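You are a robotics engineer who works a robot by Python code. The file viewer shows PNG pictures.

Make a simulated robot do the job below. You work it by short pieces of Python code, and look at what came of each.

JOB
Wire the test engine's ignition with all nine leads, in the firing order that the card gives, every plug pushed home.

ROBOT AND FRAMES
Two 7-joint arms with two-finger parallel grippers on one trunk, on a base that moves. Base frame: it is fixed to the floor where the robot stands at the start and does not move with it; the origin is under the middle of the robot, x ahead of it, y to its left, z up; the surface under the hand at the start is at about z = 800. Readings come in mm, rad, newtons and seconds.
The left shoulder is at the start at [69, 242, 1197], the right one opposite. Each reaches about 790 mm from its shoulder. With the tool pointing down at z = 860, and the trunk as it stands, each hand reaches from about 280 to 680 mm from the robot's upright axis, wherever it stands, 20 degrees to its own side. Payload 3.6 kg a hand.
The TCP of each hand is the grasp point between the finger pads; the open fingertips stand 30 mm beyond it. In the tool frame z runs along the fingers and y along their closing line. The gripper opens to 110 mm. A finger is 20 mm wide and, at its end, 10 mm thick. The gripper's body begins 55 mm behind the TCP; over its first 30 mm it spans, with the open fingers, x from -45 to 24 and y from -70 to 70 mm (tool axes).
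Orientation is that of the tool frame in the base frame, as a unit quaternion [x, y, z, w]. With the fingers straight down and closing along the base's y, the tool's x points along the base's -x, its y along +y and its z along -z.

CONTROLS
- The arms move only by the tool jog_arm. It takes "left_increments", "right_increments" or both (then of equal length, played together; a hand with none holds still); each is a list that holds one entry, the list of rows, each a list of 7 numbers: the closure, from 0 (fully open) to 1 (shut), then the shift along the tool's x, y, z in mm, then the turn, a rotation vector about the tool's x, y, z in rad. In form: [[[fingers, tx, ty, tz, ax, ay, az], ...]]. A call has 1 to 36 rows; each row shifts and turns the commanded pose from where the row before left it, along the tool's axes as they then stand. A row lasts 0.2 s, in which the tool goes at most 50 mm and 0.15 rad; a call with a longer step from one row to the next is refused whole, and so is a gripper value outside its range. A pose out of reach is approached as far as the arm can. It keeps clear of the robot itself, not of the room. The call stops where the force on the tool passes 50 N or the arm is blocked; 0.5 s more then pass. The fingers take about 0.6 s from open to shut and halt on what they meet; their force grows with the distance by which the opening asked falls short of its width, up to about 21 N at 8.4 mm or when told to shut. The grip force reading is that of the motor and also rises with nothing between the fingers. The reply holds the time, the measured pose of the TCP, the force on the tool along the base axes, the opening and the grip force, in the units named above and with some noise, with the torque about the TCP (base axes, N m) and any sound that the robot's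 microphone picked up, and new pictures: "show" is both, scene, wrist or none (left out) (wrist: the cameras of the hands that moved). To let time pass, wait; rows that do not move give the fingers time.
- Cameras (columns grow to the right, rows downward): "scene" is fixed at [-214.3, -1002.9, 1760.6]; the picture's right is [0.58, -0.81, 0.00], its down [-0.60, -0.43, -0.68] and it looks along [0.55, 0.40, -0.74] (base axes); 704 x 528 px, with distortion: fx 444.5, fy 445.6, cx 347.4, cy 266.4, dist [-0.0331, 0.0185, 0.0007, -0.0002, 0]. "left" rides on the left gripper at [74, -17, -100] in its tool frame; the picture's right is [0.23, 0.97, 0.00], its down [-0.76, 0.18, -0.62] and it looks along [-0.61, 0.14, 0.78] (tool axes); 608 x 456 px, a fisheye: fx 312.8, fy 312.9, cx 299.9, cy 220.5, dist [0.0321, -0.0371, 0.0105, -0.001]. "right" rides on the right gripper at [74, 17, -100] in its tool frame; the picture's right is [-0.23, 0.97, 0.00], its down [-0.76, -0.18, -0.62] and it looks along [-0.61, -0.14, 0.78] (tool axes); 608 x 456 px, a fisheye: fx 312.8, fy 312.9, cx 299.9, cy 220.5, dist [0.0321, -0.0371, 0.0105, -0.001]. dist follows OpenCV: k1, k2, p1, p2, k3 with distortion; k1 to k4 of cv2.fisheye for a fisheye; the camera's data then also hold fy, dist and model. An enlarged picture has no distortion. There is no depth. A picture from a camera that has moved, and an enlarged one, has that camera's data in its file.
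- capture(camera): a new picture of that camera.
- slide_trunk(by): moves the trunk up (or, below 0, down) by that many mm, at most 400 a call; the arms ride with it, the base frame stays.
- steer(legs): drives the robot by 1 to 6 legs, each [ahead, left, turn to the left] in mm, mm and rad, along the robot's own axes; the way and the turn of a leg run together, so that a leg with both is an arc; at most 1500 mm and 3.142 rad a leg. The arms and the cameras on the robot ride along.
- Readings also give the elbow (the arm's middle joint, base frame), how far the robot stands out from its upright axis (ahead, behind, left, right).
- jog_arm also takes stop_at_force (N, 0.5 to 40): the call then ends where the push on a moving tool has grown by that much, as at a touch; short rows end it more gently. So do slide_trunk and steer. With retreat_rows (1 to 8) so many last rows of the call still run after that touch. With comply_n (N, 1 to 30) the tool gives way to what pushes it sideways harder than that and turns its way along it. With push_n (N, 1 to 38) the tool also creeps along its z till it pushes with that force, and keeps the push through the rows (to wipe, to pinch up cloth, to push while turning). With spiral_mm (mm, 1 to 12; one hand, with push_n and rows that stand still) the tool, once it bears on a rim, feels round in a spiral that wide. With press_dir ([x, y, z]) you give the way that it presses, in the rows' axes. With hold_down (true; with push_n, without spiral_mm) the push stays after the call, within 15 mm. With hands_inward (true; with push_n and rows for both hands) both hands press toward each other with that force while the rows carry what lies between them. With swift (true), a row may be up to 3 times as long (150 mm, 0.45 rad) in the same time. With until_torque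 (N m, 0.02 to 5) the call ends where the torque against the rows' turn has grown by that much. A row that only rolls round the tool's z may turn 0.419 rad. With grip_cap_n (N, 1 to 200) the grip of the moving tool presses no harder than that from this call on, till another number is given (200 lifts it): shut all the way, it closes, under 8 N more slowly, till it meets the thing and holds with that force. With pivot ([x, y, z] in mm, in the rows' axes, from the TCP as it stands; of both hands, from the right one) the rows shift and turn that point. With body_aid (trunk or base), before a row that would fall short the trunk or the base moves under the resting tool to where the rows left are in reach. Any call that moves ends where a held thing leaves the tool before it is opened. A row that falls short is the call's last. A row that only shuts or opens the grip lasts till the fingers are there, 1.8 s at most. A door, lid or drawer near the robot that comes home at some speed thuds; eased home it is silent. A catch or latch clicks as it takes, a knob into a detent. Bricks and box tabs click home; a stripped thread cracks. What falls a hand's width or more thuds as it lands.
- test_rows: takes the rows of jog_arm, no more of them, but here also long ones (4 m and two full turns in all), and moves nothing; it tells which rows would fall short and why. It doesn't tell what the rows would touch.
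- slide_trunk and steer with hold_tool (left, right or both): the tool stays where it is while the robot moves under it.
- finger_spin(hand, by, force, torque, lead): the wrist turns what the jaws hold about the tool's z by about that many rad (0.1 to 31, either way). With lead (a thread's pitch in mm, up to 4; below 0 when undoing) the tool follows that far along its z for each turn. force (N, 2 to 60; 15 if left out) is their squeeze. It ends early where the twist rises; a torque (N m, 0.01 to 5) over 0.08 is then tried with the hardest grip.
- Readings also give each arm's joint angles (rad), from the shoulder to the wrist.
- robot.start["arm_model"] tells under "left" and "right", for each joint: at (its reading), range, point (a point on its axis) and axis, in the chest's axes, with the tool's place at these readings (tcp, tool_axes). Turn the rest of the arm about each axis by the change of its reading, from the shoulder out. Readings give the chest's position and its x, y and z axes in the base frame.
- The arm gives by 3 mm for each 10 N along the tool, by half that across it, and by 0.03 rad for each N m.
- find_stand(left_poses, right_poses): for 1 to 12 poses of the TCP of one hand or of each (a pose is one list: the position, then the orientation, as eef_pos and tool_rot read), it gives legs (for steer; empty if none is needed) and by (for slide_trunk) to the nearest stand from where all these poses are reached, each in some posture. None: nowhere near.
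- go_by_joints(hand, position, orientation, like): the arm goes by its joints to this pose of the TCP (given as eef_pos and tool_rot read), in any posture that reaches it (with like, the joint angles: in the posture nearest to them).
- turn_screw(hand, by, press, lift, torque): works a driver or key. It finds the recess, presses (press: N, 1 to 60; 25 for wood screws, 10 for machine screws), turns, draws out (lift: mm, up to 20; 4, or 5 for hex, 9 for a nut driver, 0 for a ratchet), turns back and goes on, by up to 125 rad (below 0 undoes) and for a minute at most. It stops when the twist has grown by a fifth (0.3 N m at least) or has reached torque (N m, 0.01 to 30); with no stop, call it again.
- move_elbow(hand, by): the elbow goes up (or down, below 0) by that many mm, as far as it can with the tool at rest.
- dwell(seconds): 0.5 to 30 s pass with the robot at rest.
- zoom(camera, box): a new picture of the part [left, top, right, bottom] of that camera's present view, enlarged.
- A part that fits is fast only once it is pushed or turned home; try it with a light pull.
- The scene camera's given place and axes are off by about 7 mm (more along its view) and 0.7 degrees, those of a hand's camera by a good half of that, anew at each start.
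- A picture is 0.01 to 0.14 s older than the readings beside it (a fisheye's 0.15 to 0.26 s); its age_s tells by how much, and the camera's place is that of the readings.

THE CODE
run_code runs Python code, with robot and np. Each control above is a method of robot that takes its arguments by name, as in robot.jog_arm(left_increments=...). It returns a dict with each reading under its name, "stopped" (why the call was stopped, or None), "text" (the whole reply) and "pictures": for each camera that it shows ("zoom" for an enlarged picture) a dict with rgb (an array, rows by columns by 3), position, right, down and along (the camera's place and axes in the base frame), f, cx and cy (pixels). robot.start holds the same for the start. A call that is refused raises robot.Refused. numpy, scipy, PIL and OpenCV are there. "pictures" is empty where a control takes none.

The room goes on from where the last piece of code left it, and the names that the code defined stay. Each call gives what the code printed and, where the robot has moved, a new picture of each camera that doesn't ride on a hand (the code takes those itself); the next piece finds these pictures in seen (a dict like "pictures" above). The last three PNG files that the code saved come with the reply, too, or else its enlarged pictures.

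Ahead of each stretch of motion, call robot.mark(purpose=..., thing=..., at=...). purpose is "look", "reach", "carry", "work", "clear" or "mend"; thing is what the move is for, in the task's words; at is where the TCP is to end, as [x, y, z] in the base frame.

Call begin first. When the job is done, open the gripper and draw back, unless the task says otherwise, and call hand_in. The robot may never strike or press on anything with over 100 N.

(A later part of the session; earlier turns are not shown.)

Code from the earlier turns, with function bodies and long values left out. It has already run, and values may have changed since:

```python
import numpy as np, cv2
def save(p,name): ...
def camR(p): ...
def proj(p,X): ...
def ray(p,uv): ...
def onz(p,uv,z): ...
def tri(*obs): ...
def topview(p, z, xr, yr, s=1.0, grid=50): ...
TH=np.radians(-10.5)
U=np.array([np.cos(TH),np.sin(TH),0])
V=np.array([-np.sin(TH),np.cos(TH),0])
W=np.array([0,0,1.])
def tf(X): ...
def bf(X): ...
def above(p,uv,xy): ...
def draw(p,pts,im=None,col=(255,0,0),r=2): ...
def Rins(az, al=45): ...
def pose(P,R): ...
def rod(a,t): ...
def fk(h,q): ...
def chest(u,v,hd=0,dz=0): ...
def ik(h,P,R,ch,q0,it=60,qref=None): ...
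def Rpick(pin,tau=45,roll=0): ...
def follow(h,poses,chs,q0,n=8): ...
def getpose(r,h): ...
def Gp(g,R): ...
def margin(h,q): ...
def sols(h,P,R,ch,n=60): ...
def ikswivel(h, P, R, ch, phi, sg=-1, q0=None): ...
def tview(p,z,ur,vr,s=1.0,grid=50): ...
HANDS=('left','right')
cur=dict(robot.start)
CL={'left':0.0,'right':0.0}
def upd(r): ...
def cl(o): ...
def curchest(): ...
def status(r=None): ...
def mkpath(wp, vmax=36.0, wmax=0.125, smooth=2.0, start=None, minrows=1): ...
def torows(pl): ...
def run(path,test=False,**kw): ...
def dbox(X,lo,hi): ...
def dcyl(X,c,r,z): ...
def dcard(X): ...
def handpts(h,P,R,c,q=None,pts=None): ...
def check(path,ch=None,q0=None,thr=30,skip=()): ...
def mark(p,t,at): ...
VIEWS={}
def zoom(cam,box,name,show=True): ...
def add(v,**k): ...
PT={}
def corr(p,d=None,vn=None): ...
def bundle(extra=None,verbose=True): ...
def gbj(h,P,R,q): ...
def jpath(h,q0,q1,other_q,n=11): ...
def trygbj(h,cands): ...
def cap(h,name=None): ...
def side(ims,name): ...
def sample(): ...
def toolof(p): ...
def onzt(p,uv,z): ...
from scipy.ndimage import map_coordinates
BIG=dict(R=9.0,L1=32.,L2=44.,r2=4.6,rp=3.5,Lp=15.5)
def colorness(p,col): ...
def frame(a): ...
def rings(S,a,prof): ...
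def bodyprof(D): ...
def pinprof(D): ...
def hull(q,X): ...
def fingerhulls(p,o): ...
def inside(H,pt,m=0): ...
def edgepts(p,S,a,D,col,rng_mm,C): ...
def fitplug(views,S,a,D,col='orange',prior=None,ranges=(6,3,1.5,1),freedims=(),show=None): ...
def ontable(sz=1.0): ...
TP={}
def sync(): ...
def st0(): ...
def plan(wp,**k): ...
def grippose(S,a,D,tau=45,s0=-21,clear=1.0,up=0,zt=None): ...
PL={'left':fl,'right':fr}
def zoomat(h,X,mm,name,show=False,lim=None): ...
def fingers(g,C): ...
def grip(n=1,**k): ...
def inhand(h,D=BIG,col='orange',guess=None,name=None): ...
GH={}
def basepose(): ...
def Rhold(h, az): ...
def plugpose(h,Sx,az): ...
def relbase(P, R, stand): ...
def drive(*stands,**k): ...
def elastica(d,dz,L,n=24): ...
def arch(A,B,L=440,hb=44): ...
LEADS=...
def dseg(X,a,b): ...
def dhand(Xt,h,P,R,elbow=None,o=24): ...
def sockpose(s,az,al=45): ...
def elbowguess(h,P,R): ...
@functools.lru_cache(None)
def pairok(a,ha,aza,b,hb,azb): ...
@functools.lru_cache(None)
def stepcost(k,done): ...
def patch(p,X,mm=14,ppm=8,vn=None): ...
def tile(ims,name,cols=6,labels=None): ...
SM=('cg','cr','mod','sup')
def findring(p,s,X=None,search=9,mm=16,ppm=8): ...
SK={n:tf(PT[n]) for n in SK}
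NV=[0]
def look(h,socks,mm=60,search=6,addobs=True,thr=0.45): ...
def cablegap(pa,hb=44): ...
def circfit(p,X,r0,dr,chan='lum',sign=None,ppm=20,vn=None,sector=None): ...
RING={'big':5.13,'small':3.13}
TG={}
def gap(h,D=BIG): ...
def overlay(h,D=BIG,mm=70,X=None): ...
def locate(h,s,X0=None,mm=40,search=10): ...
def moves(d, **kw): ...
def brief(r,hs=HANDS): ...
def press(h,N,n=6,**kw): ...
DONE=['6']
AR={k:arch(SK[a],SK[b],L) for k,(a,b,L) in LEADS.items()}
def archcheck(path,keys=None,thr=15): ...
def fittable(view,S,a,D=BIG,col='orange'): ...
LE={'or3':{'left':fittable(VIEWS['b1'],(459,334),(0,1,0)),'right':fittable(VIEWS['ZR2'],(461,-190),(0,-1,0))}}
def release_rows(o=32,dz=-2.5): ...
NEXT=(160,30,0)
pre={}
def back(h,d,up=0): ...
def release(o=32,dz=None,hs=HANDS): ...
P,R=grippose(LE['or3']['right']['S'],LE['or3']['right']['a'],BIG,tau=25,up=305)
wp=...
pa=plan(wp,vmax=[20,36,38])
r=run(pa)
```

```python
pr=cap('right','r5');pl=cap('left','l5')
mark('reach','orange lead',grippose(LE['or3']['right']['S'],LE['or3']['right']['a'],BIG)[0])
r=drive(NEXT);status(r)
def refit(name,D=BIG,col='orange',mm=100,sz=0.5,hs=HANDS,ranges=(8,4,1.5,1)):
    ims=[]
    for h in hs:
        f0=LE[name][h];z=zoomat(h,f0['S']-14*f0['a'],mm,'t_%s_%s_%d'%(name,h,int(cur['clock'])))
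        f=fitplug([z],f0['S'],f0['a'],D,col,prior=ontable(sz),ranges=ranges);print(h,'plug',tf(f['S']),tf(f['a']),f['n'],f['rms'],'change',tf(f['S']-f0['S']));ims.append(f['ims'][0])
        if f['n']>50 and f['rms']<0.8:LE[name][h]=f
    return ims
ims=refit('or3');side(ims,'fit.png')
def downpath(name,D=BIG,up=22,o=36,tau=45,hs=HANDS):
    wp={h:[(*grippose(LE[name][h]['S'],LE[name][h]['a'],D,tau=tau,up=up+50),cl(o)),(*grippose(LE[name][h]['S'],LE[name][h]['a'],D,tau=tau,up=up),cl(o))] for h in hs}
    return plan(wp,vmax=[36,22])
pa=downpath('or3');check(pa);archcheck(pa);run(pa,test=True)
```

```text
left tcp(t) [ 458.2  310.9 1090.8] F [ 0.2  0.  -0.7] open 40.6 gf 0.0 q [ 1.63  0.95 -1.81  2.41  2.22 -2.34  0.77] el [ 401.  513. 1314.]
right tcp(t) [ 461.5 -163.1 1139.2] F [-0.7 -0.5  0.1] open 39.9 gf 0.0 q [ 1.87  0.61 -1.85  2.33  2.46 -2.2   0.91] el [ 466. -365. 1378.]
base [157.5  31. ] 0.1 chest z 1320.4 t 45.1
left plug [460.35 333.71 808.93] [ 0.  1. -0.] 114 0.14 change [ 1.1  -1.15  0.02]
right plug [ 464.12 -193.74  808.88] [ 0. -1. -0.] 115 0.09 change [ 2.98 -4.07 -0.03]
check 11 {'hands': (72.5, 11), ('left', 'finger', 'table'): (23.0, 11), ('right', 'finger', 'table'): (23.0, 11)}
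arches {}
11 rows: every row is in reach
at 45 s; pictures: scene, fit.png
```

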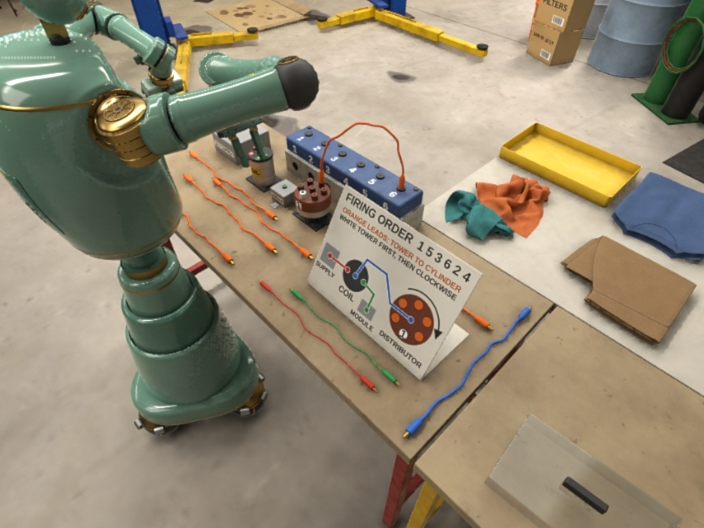

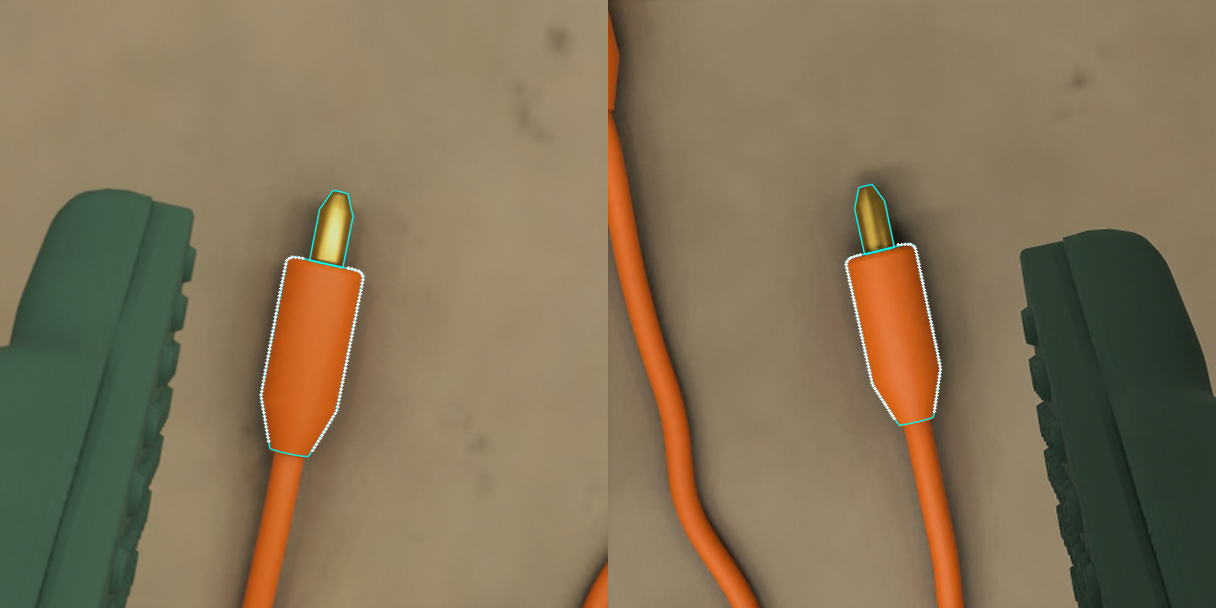

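```python
def finalgrip(name,D=BIG,col='orange',o=30,tau=45,hs=HANDS,clear=1.0,s0=-21,thing='orange lead'):
    ims=refit(name,D,col,mm=85,sz=4,hs=hs,ranges=(5,3,1.5,1))
    wp={h:[(*grippose(LE[name][h]['S'],LE[name][h]['a'],D,tau=tau,s0=s0,zt=LE[name][h]['S'][2]-D['R'],clear=clear),cl(o))] for h in hs}
    pa=plan(wp,vmax=8,smooth=1)
    for h in hs:
        d=wp[h][0][0]-TP[h][0];print(h,'step',tf(d));assert np.hypot(d[0],d[1])<9 and -34<d[2]<-8
    mark('reach',thing,wp[hs[-1]][-1][0]);r=run(pa,stop_at_force=4);brief(r,hs)
    if r['stopped']:side(ims,'fit.png');return r
    r=grip(**{h:1 for h in hs});brief(r,hs);sync()
    for h in hs:
        P,R=wp[h][0][:2];GH[h]=(R.T@(LE[name][h]['S']-P),R.T@LE[name][h]['a']);print('  planned',GH[h],'got',TP[h][1].T@(LE[name][h]['S']-TP[h][0]))
    side(ims+[inhand(h,D,col)['ims'][0] for h in hs],'fit.png');return r
def inhand(h,D=BIG,col='orange',guess=None,name=None):
    p=cap(h);P,R=toolof(p);s,a=guess or GH[h];nrm=np.array([a[2],0,-a[0]])
    z=zoomat(h,P+R@(s-8*a),75,name or 'ih'+h)
    f=fitplug([z],P+R@s,R@a,D,col,prior=lambda S,A,DD:[(R.T@(S-P)-s)@nrm/2,(R.T@(A))[1]/0.05,(R.T@A-a)@nrm/0.02],ranges=(4,2,1,1))
    s2,a2=R.T@(f['S']-P),R.T@f['a'];GH[h]=(s2,a2)
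    print(h,'in hand: shoulder',s2,'angle',round(np.degrees(np.arctan2(a2[0],a2[2])),1),round(np.degrees(np.arcsin(a2[1])),1),'tip',s2+a2*D['Lp'],f['n'],f['rms']);return f
def fingerhulls(p,o):
    P,R=toolof(p);q=corr(p);H=[];near=-1 if p['cam']=='left' else 1
    for sg in(1,-1):
        if sg!=near and o<22:
            X=np.array([(x,sg*y,z) for x in(-11,11) for y in(o/2+1.5,o/2+12) for z in(31,-55)],float)
            X=X[X[:,0]>0];X=np.vstack([X,X-[2,0,0]])
        else:X=np.array([(x,sg*y,z) for x in(-11,11) for y in(o/2-0.7,o/2+12) for z in(31,-55)],float)
        H.append(hull(q,X@R.T+P))
    return H
mark('reach','orange lead',pa['right'][-1][0]);r=run(pa);brief(r)
if not r['stopped']:r=finalgrip('or3')
```

```text
stopped: None
  left tcp [462.  298.3 852. ] F [0.2 0.  0.6] meanF None M [0.02, 0.02, 0.0] open 36.6
  right tcp [ 463.8 -156.3  852.8] F [ 0.2 -0.5  0.3] meanF None M [-0.01, 0.01, 0.02] open 35.9
  > left joints allow a turn about the tool's z of: [3.84, -2.269]
  > right joints allow a turn about the tool's z of: [2.269, -4.014]
left plug [460.76 333.26 808.14] [-0.  1. -0.] 114 0.18 change [ 0.41 -0.45 -0.79]
right plug [ 464.64 -189.84  807.76] [ 0. -1. -0.] 113 0.17 change [ 0.52  3.89 -1.12]
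left step [ -0.46   1.05 -23.25]
right step [ -1.19   0.6  -23.23]
stopped: None
  left tcp [461.5 300.  828.4] F [-0.4 -0.1  0. ] meanF None M [0.01, 0.01, 0.0] open 30.7
  right tcp [ 462.6 -155.7  830. ] F [-0.  -0.5 -0.3] meanF None M [0.01, 0.03, 0.0] open 29.8
  > left joints allow a turn about the tool's z of: [3.665, -2.269]
  > right joints allow a turn about the tool's z of: [2.269, -3.84]
stopped: None
  left tcp [461.8 300.1 828.9] F [ 0.3 -0.  -0.2] meanF [ 0.   0.1 -0.1] M [0.0, 0.01, 0.0] open 16.4
  right tcp [ 463.1 -155.7  829.9] F [ 1.4 -0.5  2.5] meanF [ 0.4 -0.7  1. ] M [-0.01, 0.0, 0.0] open 16.3
  > left joints allow a turn about the tool's z of: [3.665, -2.269]
  > right joints allow a turn about the tool's z of: [2.269, -3.84]
  planned (array([10.44, -0.  , 39.26]), array([0.71, 0.  , 0.71])) got [ 8.35 -1.16 37.91]
  planned (array([10.44, -0.  , 39.26]), array([0.71, 0.  , 0.71])) got [ 9.43 -2.89 39.15]
left in hand: shoulder [10.2  -0.1  38.01] angle 44.9 0.1 tip [21.56 -0.07 49.42] 65 0.27
right in hand: shoulder [ 8.29 -0.11 41.16] angle 45.0 1.0 tip [19.67  0.17 52.54] 64 0.35
at 50 s; pictures: scene
```

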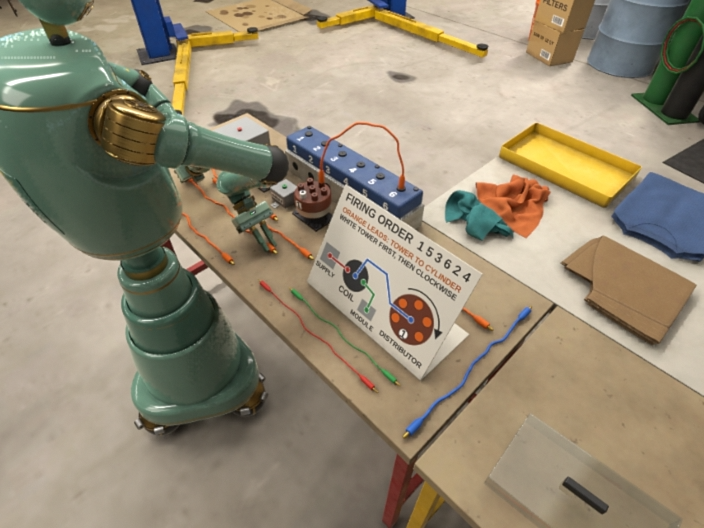

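```python
fs={h:inhand(h) for h in HANDS}
side([fs[h]['ims'][0] for h in HANDS],'fit.png')
side([VIEWS['ih'+h]['rgb'] for h in HANDS],'raw.png')
z=zoom('scene',[235,205,315,265],'sc')
```

```text
left in hand: shoulder [10.   -0.11 38.59] angle 44.9 -0.1 tip [21.37 -0.14 49.99] 65 0.26
right in hand: shoulder [ 7.6  -0.11 42.81] angle 45.2 1.5 tip [19.02  0.32 54.16] 64 1.06
at 50 s; pictures: fit.png, raw.png, sc.png
```

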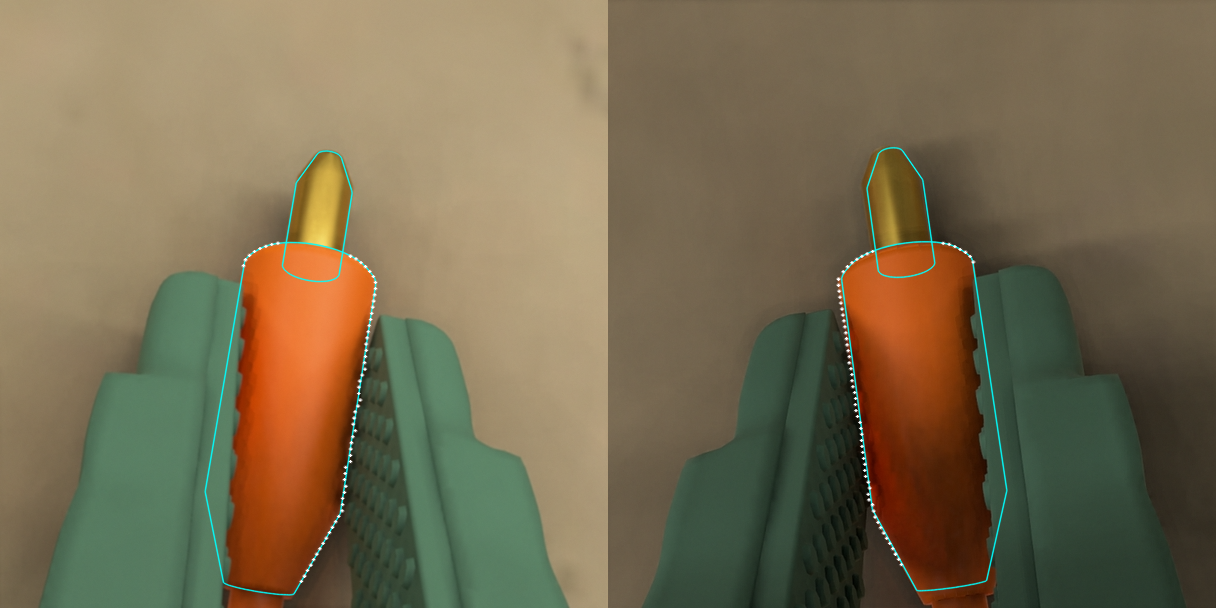

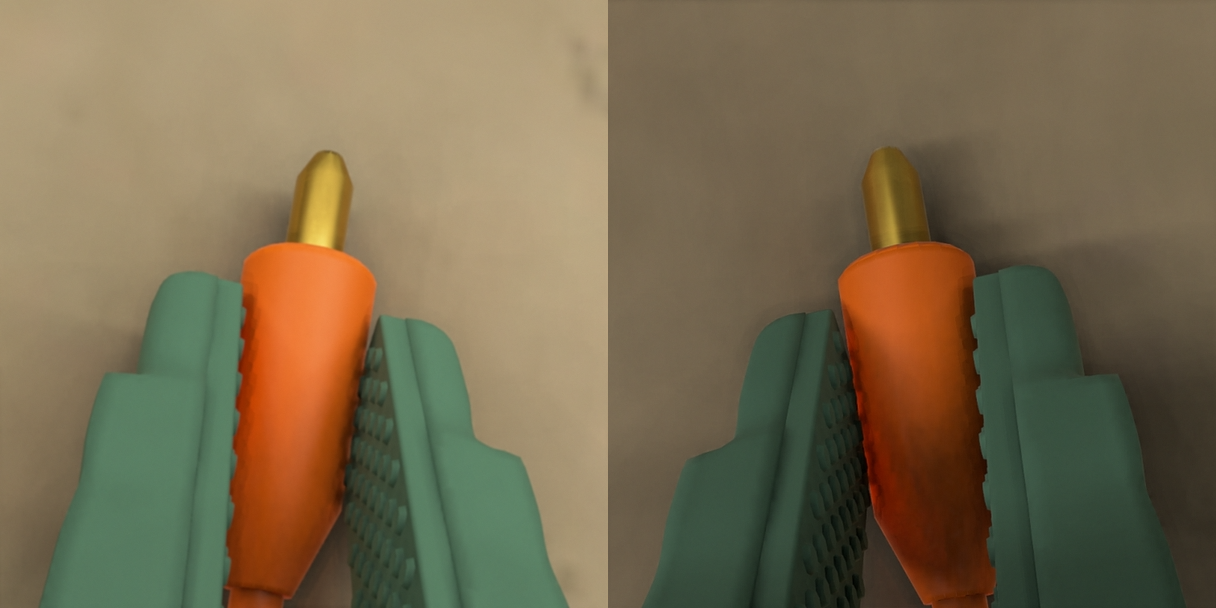

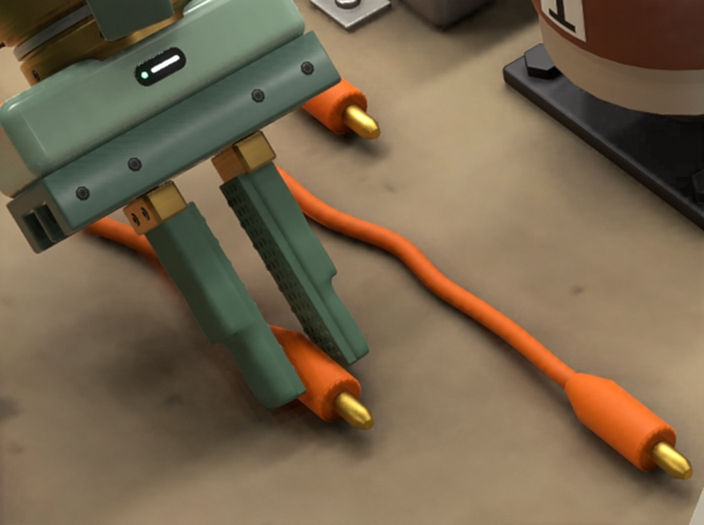

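```python
def polyres(uv,Pp):
    idx=cv2.convexHull(uv.astype(np.float32),returnPoints=False)[:,0];H=uv[idx];d=np.roll(H,-1,0)-H;L=np.linalg.norm(d,axis=1);ok=L>1e-6
    n=np.stack([d[:,1],-d[:,0]],1)[ok]/L[ok,None];H=H[ok];n*=np.sign(((H-H.mean(0))*n).sum(1))[:,None]
    return (Pp@n.T-(H*n).sum(1)).max(1)
def edgepts(p,S,a,D,col,rng_mm,C):
    q=corr(p);H=hull(q,rings(S,a,bodyprof(D)));ppm=p['f']/((S-q['position'])@q['along'])
    Hp=hull(q,rings(S,a,pinprof(D)));Hc=hull(q,rings(S,a,[(-D['L2']+1,D['r2']+1),(-D['L2']-15,D['r2']+3)]))
    FH=fingerhulls(p,p['open']) if p['cam']!='scene' and 'open' in p else []
    I=cv2.GaussianBlur(np.asarray(p['rgb']).astype(np.float32),(0,0),0.6)
    Hc2=np.vstack([H,H[:1]]);seg=np.linalg.norm(np.diff(Hc2,axis=0),axis=1);cs=np.r_[0,np.cumsum(seg)];cen=H.mean(0);out=[]
    for t in np.linspace(0,cs[-1],180,endpoint=False):
        i=np.searchsorted(cs,t,'right')-1;d=(Hc2[i+1]-Hc2[i])/seg[i];pt=Hc2[i]+d*(t-cs[i]);n=np.array([d[1],-d[0]]);n*=np.sign(n@(pt-cen))
        if inside(Hp,pt,0.8*ppm) or inside(Hc,pt) or any(inside(F,pt,0.3*ppm) for F in FH):continue
        k=np.arange(-rng_mm*ppm-3,rng_mm*ppm+3,0.5);xy=pt+np.outer(k,n)
        if xy.min()<6 or xy[:,0].max()>C.shape[1]-7 or xy[:,1].max()>C.shape[0]-7:continue
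        v=map_coordinates(C,[xy[:,1],xy[:,0]],order=1);g=v[:-8]-v[8:];j=int(np.argmax(g))
        if g[j]<0.05:continue
        e=pt+n*(k[0]+0.5*(j+4))
        kk=np.arange(-4,4.01,0.25);xy=e+np.outer(kk,n);c=np.stack([map_coordinates(I[...,m],[xy[:,1],xy[:,0]],order=1) for m in range(3)],1)
        ci,co=c[:4].mean(0),c[-4:].mean(0);dd=ci-co
        if np.linalg.norm(dd)<18:continue
        al=np.clip((c-co)@dd/(dd@dd),-0.2,1.2);out.append((e+n*(-4+8*al.mean()),n))
    return out
def fitplug(views,S,a,D,col='orange',prior=None,ranges=(6,3,1.5,1),freedims=(),show=None):
    S=np.array(S,float);a=np.array(a,float);a/=np.linalg.norm(a);Cs=[colorness(p,col) for p in views];D=dict(D);qs=[corr(p) for p in views]
    for rg in ranges:
        E=[edgepts(p,S,a,D,col,rg,C) for p,C in zip(views,Cs)];a0,e1,e2=frame(a);S0_=S.copy();D0=dict(D);PP=[np.array([pt for pt,_ in e]) for e in E]
        def un(x):
            aa=a0+e1*x[3]/30+e2*x[4]/30;DD=dict(D0)
            for i,k in enumerate(freedims):DD[k]+=x[5+i]
            return S0_+x[:3],aa/np.linalg.norm(aa),DD
        def f(x):
            s,aa,DD=un(x);r=[polyres(proj(q,rings(s,aa,bodyprof(DD))),Pp)/2.0 for q,Pp in zip(qs,PP) if len(Pp)];r.append(x*0.02)
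            if prior:r.append(np.ravel(prior(s,aa,DD)))
            return np.concatenate(r)
        def jac(x):
            return np.stack([(f(x+0.02*e)-f(x-0.02*e))/0.04 for e in np.eye(len(x))],1)
        n=sum(len(e) for e in E);fs=max(0.4,rg*0.5);x=np.zeros(5+len(freedims))
        for it in range(6):
            r=f(x);J=jac(x);w=np.ones(len(r));w[:n]=1/(1+(r[:n]/(fs if it else 3*fs))**2);dx=-np.linalg.solve(J.T@(J*w[:,None]),J.T@(w*r));x=x+dx
            if np.abs(dx).max()<0.02:break
        S,a,D=un(x)
    rms=2*np.median(np.abs(f(x)[:n])) if n else -1;ims=[]
    for p,q,e in zip(views,qs,E):
        im=np.asarray(p['rgb']).astype(np.uint8).copy()
        for prof in(bodyprof(D),pinprof(D)):cv2.polylines(im,[np.round(hull(q,rings(S,a,prof))*8).astype(np.int32)],True,(0,255,255),1,cv2.LINE_AA,3)
        for pt,_ in e:cv2.circle(im,(int(pt[0]*8),int(pt[1]*8)),8,(255,255,255),-1,cv2.LINE_AA,3)
        ims.append(im)
    return dict(S=S,a=a,D=D,n=n,rms=round(float(rms),2),ims=ims)
# dimensions again, from near views with the table as the depth
for v,f0 in [('cleft',PL['left']),('cright',PL['right']),('b1',PL['left']),('b2',PL['right'])]+[(k,LE['or3'][k.split('_')[2]]) for k in VIEWS if k.startswith('t_or3')]:
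    f=fitplug([VIEWS[v]],f0['S'],f0['a'],BIG,prior=ontable(0.05),freedims=('R','L1'));print(v,tf(f['S']),tf(f['a']),round(f['D']['R'],3),round(f['D']['L1'],2),f['n'],f['rms'])
def inhand(h,D=BIG,col='orange',guess=None,name=None,sn=1.5):
    p=cap(h);P,R=toolof(p);s,a=guess or GH[h];nrm=np.array([a[2],0,-a[0]])
    z=zoomat(h,P+R@(s-8*a),75,name or 'ih'+h);P,R=toolof(z)
    f=fitplug([z],P+R@s,R@a,D,col,prior=lambda S,A,DD:[(R.T@(S-P)-s)@nrm/sn,(R.T@(A))[1]/0.05,(R.T@A-a)@nrm/0.02],ranges=(4,2,1,1))
    s2,a2=R.T@(f['S']-P),R.T@f['a'];GH[h]=(s2,a2)
    print(h,'in hand: shoulder',s2,'angle',round(np.degrees(np.arctan2(a2[0],a2[2])),1),round(np.degrees(np.arcsin(a2[1])),1),'tip',s2+a2*D['Lp'],f['n'],f['rms']);return f
G45=(np.array([10.2,0,39.0]),np.array([0.7071,0,0.7071]))
side([inhand(h,guess=G45)['ims'][0] for h in HANDS],'fit.png')
```

```text
cleft [382.33 275.48 808.83] [-0.04  1.    0.  ] 8.831 31.39 146 0.09
cright [ 403.98 -247.56  808.91] [ 0.04 -1.    0.  ] 8.911 31.52 147 0.1
b1 [381.98 276.82 808.81] [-0.04  1.    0.  ] 8.806 31.66 148 0.06
b2 [ 403.76 -247.96  808.88] [ 0.04 -1.    0.  ] 8.877 31.47 146 0.05
t_or3_left_45 [460.32 333.62 808.88] [-0.  1. -0.] 8.882 31.74 147 0.05
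t_or3_right_45 [ 464.1  -193.53  808.87] [ 0. -1.  0.] 8.87 31.55 146 0.06
t_or3_left_47 [460.74 333.   808.86] [-0.  1. -0.] 8.863 31.57 146 0.1
t_or3_right_47 [ 464.61 -189.44  808.87] [ 0. -1.  0.] 8.873 31.43 147 0.14
left in hand: shoulder [10.01 -0.12 38.57] angle 44.9 -0.1 tip [21.39 -0.16 49.96] 83 0.34
right in hand: shoulder [ 9.24  0.08 38.63] angle 45.0 0.3 tip [20.62  0.17 50.02] 82 0.24
at 50 s; pictures: fit.png
```

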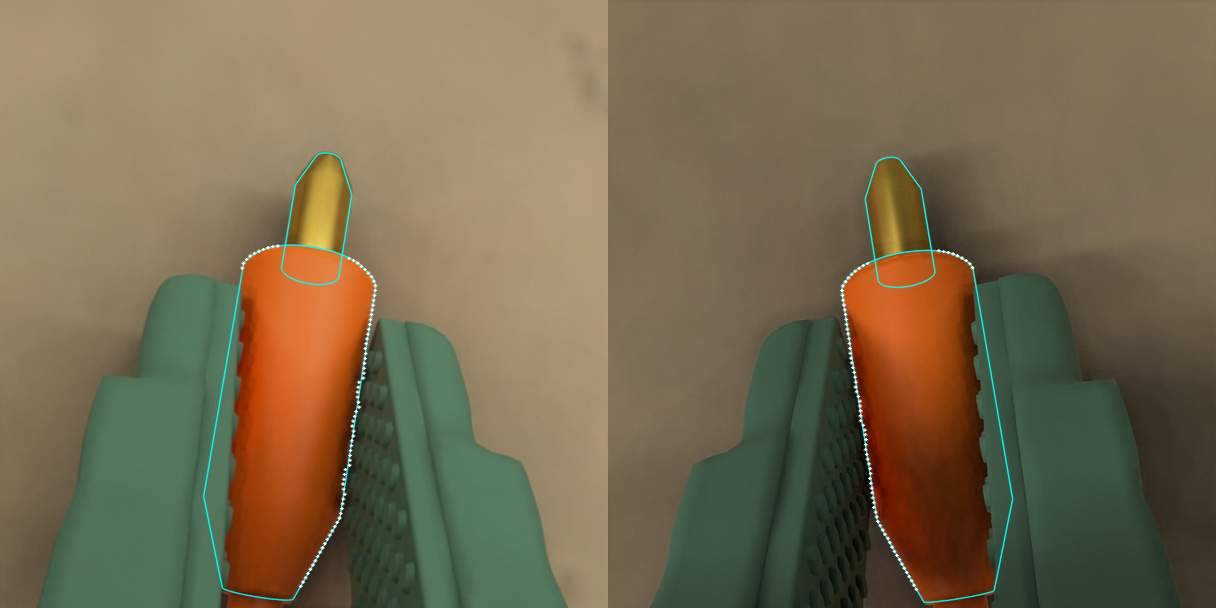

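```python
BIG.update(R=8.87,L1=31.55)
def liftpath(carry,mid_z=990,inward=40,hs=HANDS):
    sync();wp={}
    for h in hs:
        P,R=TP[h];a=R@GH[h][1];a[2]=0;a/=np.linalg.norm(a);g=P+24*R[:,2]
        gm=0.65*g+0.35*(carry[h][0]+24*carry[h][1][:,2]);gm[2]=mid_z;Rm=Rpick(a,0)
        wp[h]=[(P+40*W-4*a,R),(gm-24*Rm[:,2],Rm),carry[h]]
    return plan(wp,vmax=[25,38,38])
JOB={'left':('c3',45),'right':('t3',-15)};STAND=(178,-105,0)
carry={'left':relbase(*plugpose('left',bf([640,70,1080]),45),STAND),'right':relbase(*plugpose('right',bf([560,-150,1050]),-25),STAND)}
pa=liftpath(carry);check(pa,thr=45);archcheck(pa);print(cablegap(pa));run(pa,test=True)
fin={h:[(*plugpose(h,PT[JOB[h][0]],JOB[h][1]),1.)] for h in HANDS}
q=check(fin,ch=(bf([STAND[0],STAND[1],0])+21*U+1320*W,rod(W,TH)@rod([0,1,0],0.055)),q0={'left':[1.1,0.5,-1.3,1.3,1.5,-0.8,0.2],'right':[1.,0.5,-1.4,1.7,0.8,-1.1,1.1]});print(q);archcheck(fin)
```

```text
check 21 {('left', 'finger', 'table'): (0.8, 0), ('left', 'body', 'table'): (36.1, 0), ('right', 'finger', 'table'): (0.4, 0), ('right', 'body', 'table'): (35.6, 0), 'hands': (67.5, 2)}
arches {}
[436, 435, 431, 423, 411, 399, 387, 376, 365, 354, 341, 328, 315, 302, 291, 280, 270, 260, 252, 243, 238, 236]
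21 rows: every row is in reach
check 0 {('left', 'finger', 'engine'): (6.6, 0), ('right', 'finger', 'dist'): (4.2, 0), 'hands': (59.1, 0)}
{'left': array([ 1.13,  0.23, -1.35,  1.01,  1.31, -0.71,  0.15]), 'right': array([ 0.81,  0.35, -1.37,  1.75,  0.51, -1.45,  1.59])}
arches {('right', '6'): (9.7, 0, [695.0, -148.0, 945.0])}
at 50 s; pictures: scene
```

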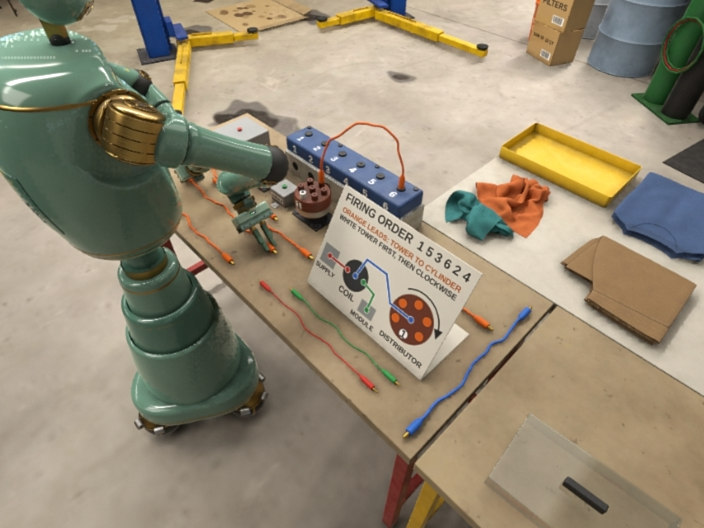

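```python
mark('carry','orange lead',plugpose('right',PT['t3'],-15)[0]);r=run(pa);brief(r)
if not r['stopped']:
    r=drive(STAND);status(r)
    side([inhand(h)['ims'][0] for h in HANDS],'fit.png')
    def hover(h,up,dx=0):
        s,az=JOB[h];a=np.radians(az);d=-U*np.cos(a)+V*np.sin(a);return plugpose(h,PT[s]+(16+up)*W+dx*d,az)
    wp={h:[hover(h,55,25),hover(h,11)] for h in HANDS}
    pa=plan(wp,vmax=[34,18]);check(pa,thr=45);archcheck(pa,thr=30);print(cablegap(pa));run(pa,test=True)
```

```text
stopped: None
  left tcp [ 605.4  220.3 1113.3] F [-0.2 -0.1 -0.5] meanF None M [0.01, -0.03, -0.02] open 16.4
  right tcp [ 519.3  -24.6 1084.2] F [ 0.3  0.7 -0.1] meanF None M [-0.03, 0.03, 0.01] open 16.3
  > left joints allow a turn about the tool's z of: [3.665, -2.443]
  > right joints allow a turn about the tool's z of: [2.094, -5.934]
left tcp(t) [ 626.4   89.2 1113.5] F [-0.7  1.3 -0.9] open 16.4 gf 21.0 q [ 1.07  1.13 -1.18  2.21  1.36 -0.99  0.57] el [ 358.  414. 1248.]
right tcp(t) [ 540.7 -154.5 1084.8] F [-0.4  0.1 -0.3] open 16.3 gf 20.8 q [ 1.04  0.61 -1.46  2.46  0.93 -1.9   1.86] el [ 446. -498. 1171.]
base [ 176.9 -102.4] 0.1 chest z 1319.6 t 56.4
left in hand: shoulder [10.19 -0.17 37.9 ] angle 45.0 -0.0 tip [21.57 -0.18 49.29] 60 0.27
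right in hand: shoulder [ 9.38  0.01 38.56] angle 45.0 0.1 tip [20.76  0.04 49.95] 72 0.33
check 12 {'hands': (59.4, 12), ('left', 'finger', 'engine'): (33.3, 12), ('right', 'finger', 'dist'): (31.3, 12)}
arches {('right', '6'): (10.7, 12, [695.0, -148.0, 956.0])}
[236, 231, 216, 198, 183, 171, 162, 159, 159, 158, 154, 152, 151]
12 rows: every row is in reach
at 57 s; pictures: scene, fit.png
```

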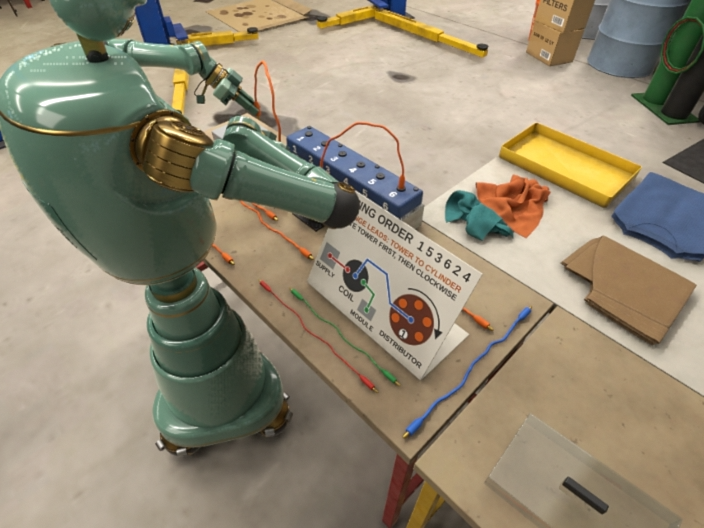

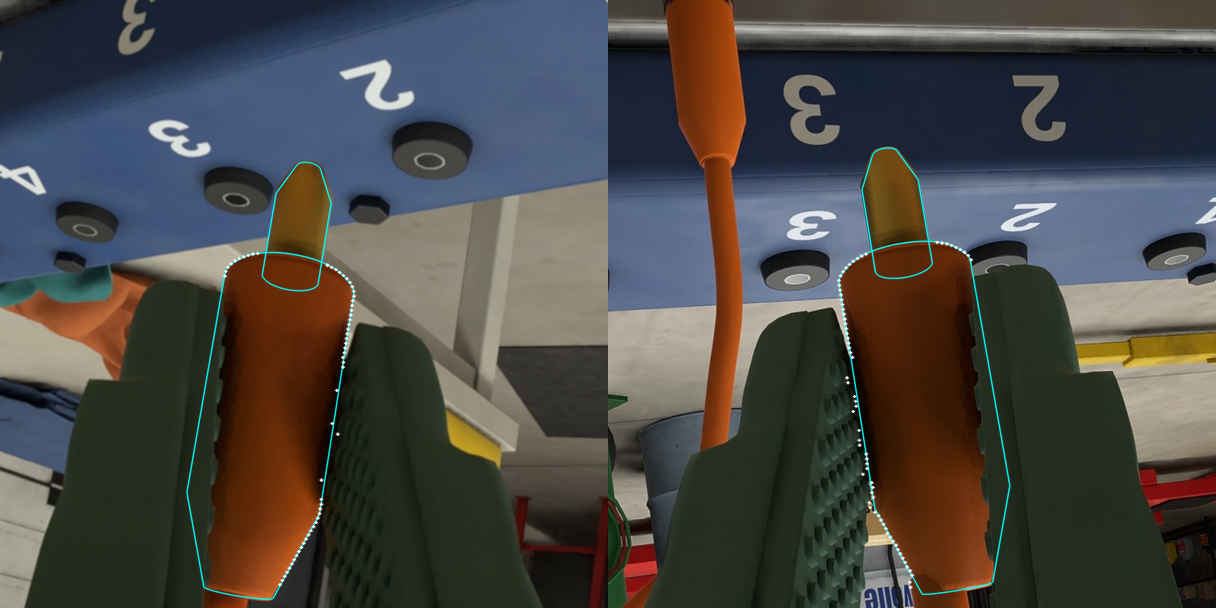

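```python
GAP={}
def measure(h,D=BIG,mm=45,search=10,reps=2):
    s=JOB[h][0];gs=[]
    for k in range(reps):
        NV[0]+=1;z=zoomat(h,PT[s],mm,'m%d'%NV[0]);Y,uv,sc,im=findring(z,s,PT[s],search=search,mm=search+7);r0=RING['small' if s in SM else 'big'];o=circfit(z,Y,r0+0.05,0.5,sign=1)
        if o is None or sc<0.4:print(h,s,'no ring',sc);continue
        c=corr(z)['position'];X=c+(o[0]-c)*r0/o[1];P,R=toolof(z);g=X-(P+R@(GH[h][0]+D['Lp']*GH[h][1]));gs.append(g);TG[h]=X
        az=np.radians(JOB[h][1]);d=U*np.cos(az)-V*np.sin(az)
        print(h,s,'score %.2f r %.3f n %d res %.3f'%(sc,o[1],o[2],o[3]),'vs map',tf(X-PT[s]),'gap',tf(g),'along %.1f side %.1f'%(g@d,g@np.cross(W,d)),'tilt %.1f'%np.degrees(np.arccos(-(R@GH[h][1])[2])))
    GAP[h]=np.mean(gs,0) if gs else None;return GAP[h]
mark('carry','orange lead',wp['right'][-1][0]);r=run(pa);status(r)
for h in HANDS:measure(h)
side([overlay(h) for h in HANDS],'fit.png')
sync();check({h:[(*TP[h],1)] for h in HANDS},thr=70)
```

```text
left tcp(t) [ 811.8  -90.1 1007. ] F [-0.1  0.3 -0.7] open 16.4 gf 21.4 q [ 1.12  0.23 -1.25  1.07  1.28 -0.83  0.2 ] el [ 495.  190. 1177.]
right tcp(t) [ 656.2 -119.6  978.9] F [ 0.8 -0.1  0.5] open 16.3 gf 21.0 q [ 0.99  0.4  -1.52  1.83  0.64 -1.49  1.74] el [ 464. -433. 1143.]
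base [ 176.9 -102.2] 0.1 chest z 1319.3 t 59.3
left c3 score 0.93 r 5.223 n 120 res 0.028 vs map [0.77 0.92 1.55] gap [  1.53  -1.08 -11.23] along 1.9 side 0.3 tilt 0.1
left c3 score 0.92 r 5.200 n 120 res 0.029 vs map [1.03 0.84 1.17] gap [  1.72  -1.27 -11.72] along 2.1 side 0.3 tilt 0.1
right t3 score 0.98 r 5.117 n 120 res 0.034 vs map [ 2.36  0.77 -0.2 ] gap [ 3.25 -0.69 -9.86] along 3.0 side -1.5 tilt 0.2
right t3 score 0.97 r 5.119 n 120 res 0.028 vs map [ 2.4   0.79 -0.18] gap [ 3.28 -0.67 -9.95] along 3.0 side -1.5 tilt 0.2
check 0 {('left', 'finger', 'engine'): (35.4, 0), ('right', 'finger', 'engine'): (64.4, 0), ('right', 'finger', 'dist'): (30.0, 0), 'hands': (60.5, 0)}
at 62 s; pictures: scene, fit.png
```

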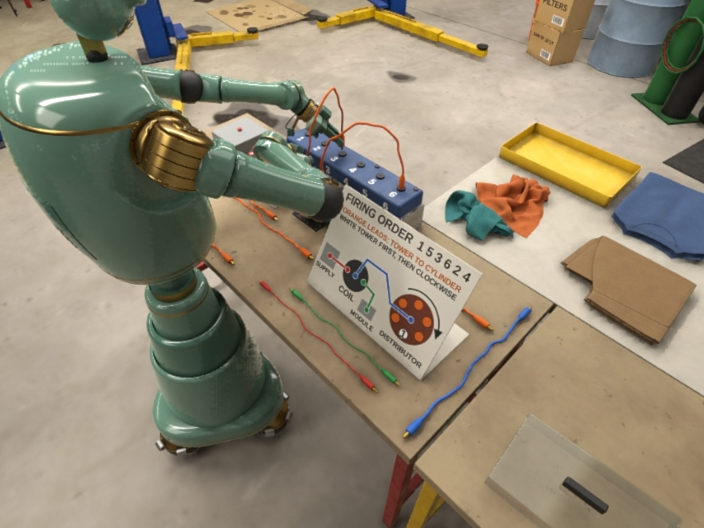

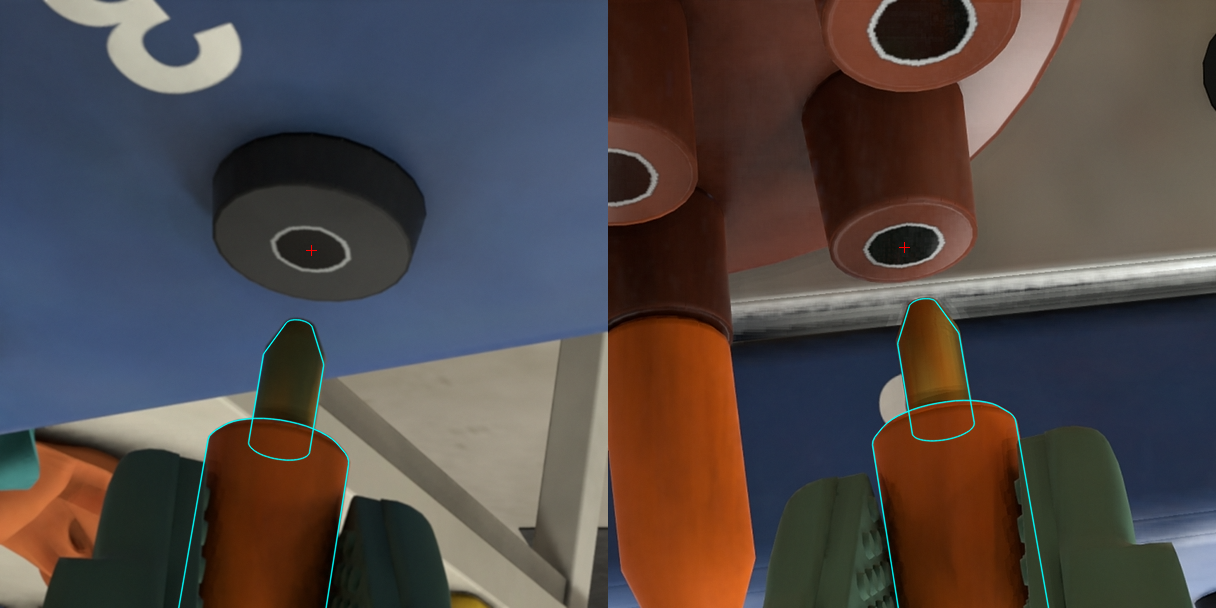

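```python
BIAS={'left':0.7,'right':1.3}
def vdir(h):
    az=np.radians(JOB[h][1]);return U*np.cos(az)-V*np.sin(az)
def setin(hs=HANDS,depth=10,thing='orange lead plugs',F=8):
    d={}
    for h in hs:
        g=GAP[h]-BIAS[h]*vdir(h)+BIAS[h]*0.5*W;lat=g*[1,1,0];z=g[2];a=min(0,z+4)
        d[h]=[lat*0.7+a*0.4*W,lat*0.3+a*0.6*W]+[(z-a-depth)/3*W]*3
    sync();mark('work',thing,TP[hs[-1]][0]+GAP[hs[-1]]-16*W)
    r=moves(d,stop_at_force=F);brief(r,hs)
    for h in hs:print('  ',h,'along force %.1f side %.1f'%(np.dot(r[h+'_wrist_force'],vdir(h)),np.dot(r[h+'_wrist_force'],np.cross(W,vdir(h)))))
    return r
def press2(hs,N=22,n=7):
    sync();d=np.mean([TP[h][1].T@(-W) for h in hs],0);d/=np.linalg.norm(d)
    r=upd(robot.jog_arm(**{h+'_increments':[[[float(CL[h]),0,0,0,0,0,0]]*n] for h in hs},push_n=N,press_dir=[float(x) for x in d]));brief(r,hs);return r
def seats(hs=HANDS,mm=50):side([zoomat(h,TG[h],mm,'seat'+h)['rgb'] for h in hs],'seat.png')
r=setin()
if not r['stopped']:
    r=press2(HANDS)
seats()
```

```text
stopped: None
  left tcp [813.3 -90.9 986.7] F [-1.9 -1.   3.7] meanF None M [-0.08, 0.05, -0.02] open 16.4
  right tcp [ 657.6 -120.8  959.9] F [-1.3  1.3  2.6] meanF None M [0.08, -0.04, -0.01] open 16.3
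  > left joints allow a turn about the tool's z of: [3.142, -3.316]
  > right joints allow a turn about the tool's z of: [2.269, -5.585]
   left along force -0.6 side -2.0
   right along force -0.9 side 1.6
stopped: None
  left tcp [811.  -90.9 979. ] F [-1.2  2.8 20.7] meanF [-1.4  1.3 14.3] M [-0.17, -0.1, -0.01] open 16.4
  right tcp [ 656.1 -121.2  954.2] F [-0.9 -2.1 22.2] meanF [-0.9 -0.7 12.6] M [0.01, -0.27, -0.04] open 16.3
  > left joints allow a turn about the tool's z of: [3.142, -3.142]
  > right joints allow a turn about the tool's z of: [2.269, -5.585]
  > heard: snap, snap
at 66 s; pictures: scene, seat.png
```

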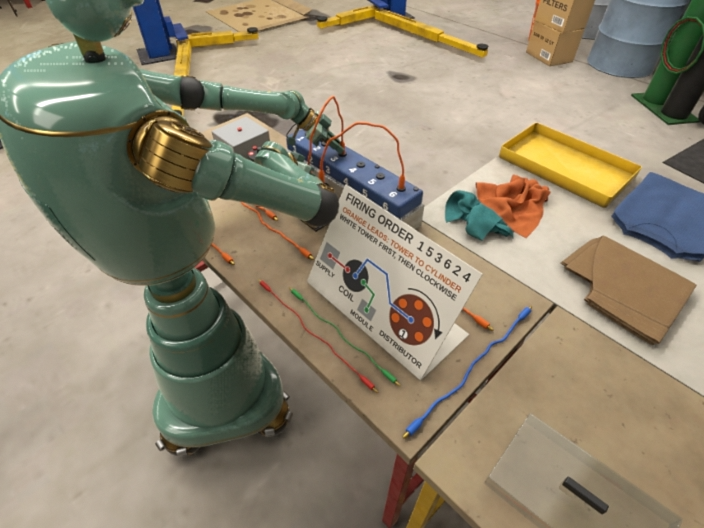

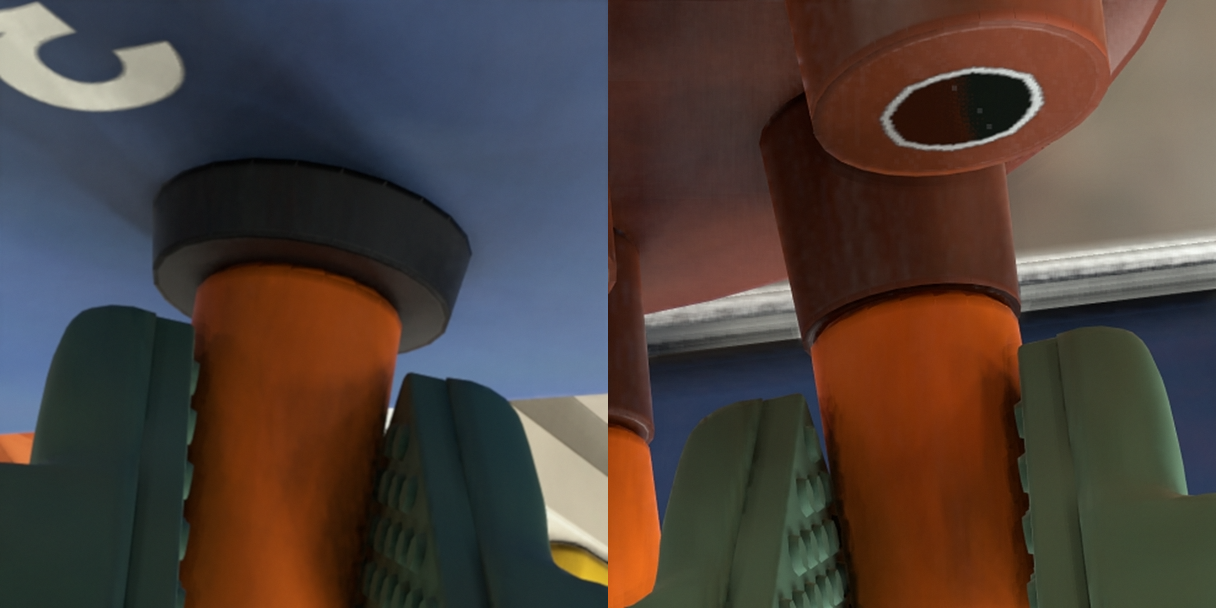

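```python
def pull(hs=HANDS,target=-4.5,k=1.95,thing='orange lead: light pull on the plugs'):
    sync();mark('work',thing,TP[hs[-1]][0]+1*W);z0={h:cur[h+'_eef_pos'][2] for h in hs};F={h:cur[h+'_wrist_force'][2] for h in hs}
    d={h:(F[h]-target)/k for h in hs}
    r=moves({h:[d[h]*f*W for f in(0.4,0.3,0.2,0.1,0,0)] for h in hs});brief(r,hs)
    F2={h:cur[h+'_wrist_force'][2] for h in hs};print({h:round((F[h]-F2[h])/d[h],2) for h in hs})
    low=[h for h in hs if F2[h]>-2.5 and cur[h+'_eef_pos'][2]-z0[h]<3.5]
    if low:
        r=moves({h:[(F2[h]-target)/1.8/2*W]*2+[0*W]*2 for h in low});brief(r,hs)
    print('rise',{h:round(cur[h+'_eef_pos'][2]-z0[h],1) for h in hs});return r
r=pull();seats()
LE['or5']={'left':dict(S=bf([551,454,808.9]),a=V.copy()),'right':dict(S=bf([554,-71.5,808.9]),a=-V)}
f=fittable(VIEWS['l2'],(548,453),(0,1,0));LE['or5']['left']=f
```

```text
stopped: None
  left tcp [813.6 -91.9 980.3] F [-1.9 -1.5 -1.2] meanF [-2.7 -0.9 -1.2] M [-0.11, 0.06, -0.05] open 16.4
  right tcp [ 658.8 -122.1  953.2] F [-0.4  0.4 -6.2] meanF [-0.5  0.9 -5.6] M [0.06, 0.03, 0.04] open 16.3
  > left joints allow a turn about the tool's z of: [3.142, -3.316]
  > right joints allow a turn about the tool's z of: [2.269, -5.585]
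{'left': 1.69, 'right': 2.07}
stopped: None
  left tcp [813.7 -92.1 980.4] F [-2.5 -2.1 -3.8] meanF [-2.  -1.9 -4.3] M [-0.06, 0.13, -0.07] open 16.4
  right tcp [ 658.9 -122.1  953.3] F [-2.2  0.4 -6.6] meanF [-2.  -0.  -6.2] M [0.06, 0.16, 0.01] open 16.3
  > left joints allow a turn about the tool's z of: [3.142, -3.316]
rise {'left': 1.4, 'right': -0.9}
[550.25 453.64 808.87] [ 0.  1. -0.] 140 0.12
at 68 s; pictures: scene, seat.png
```

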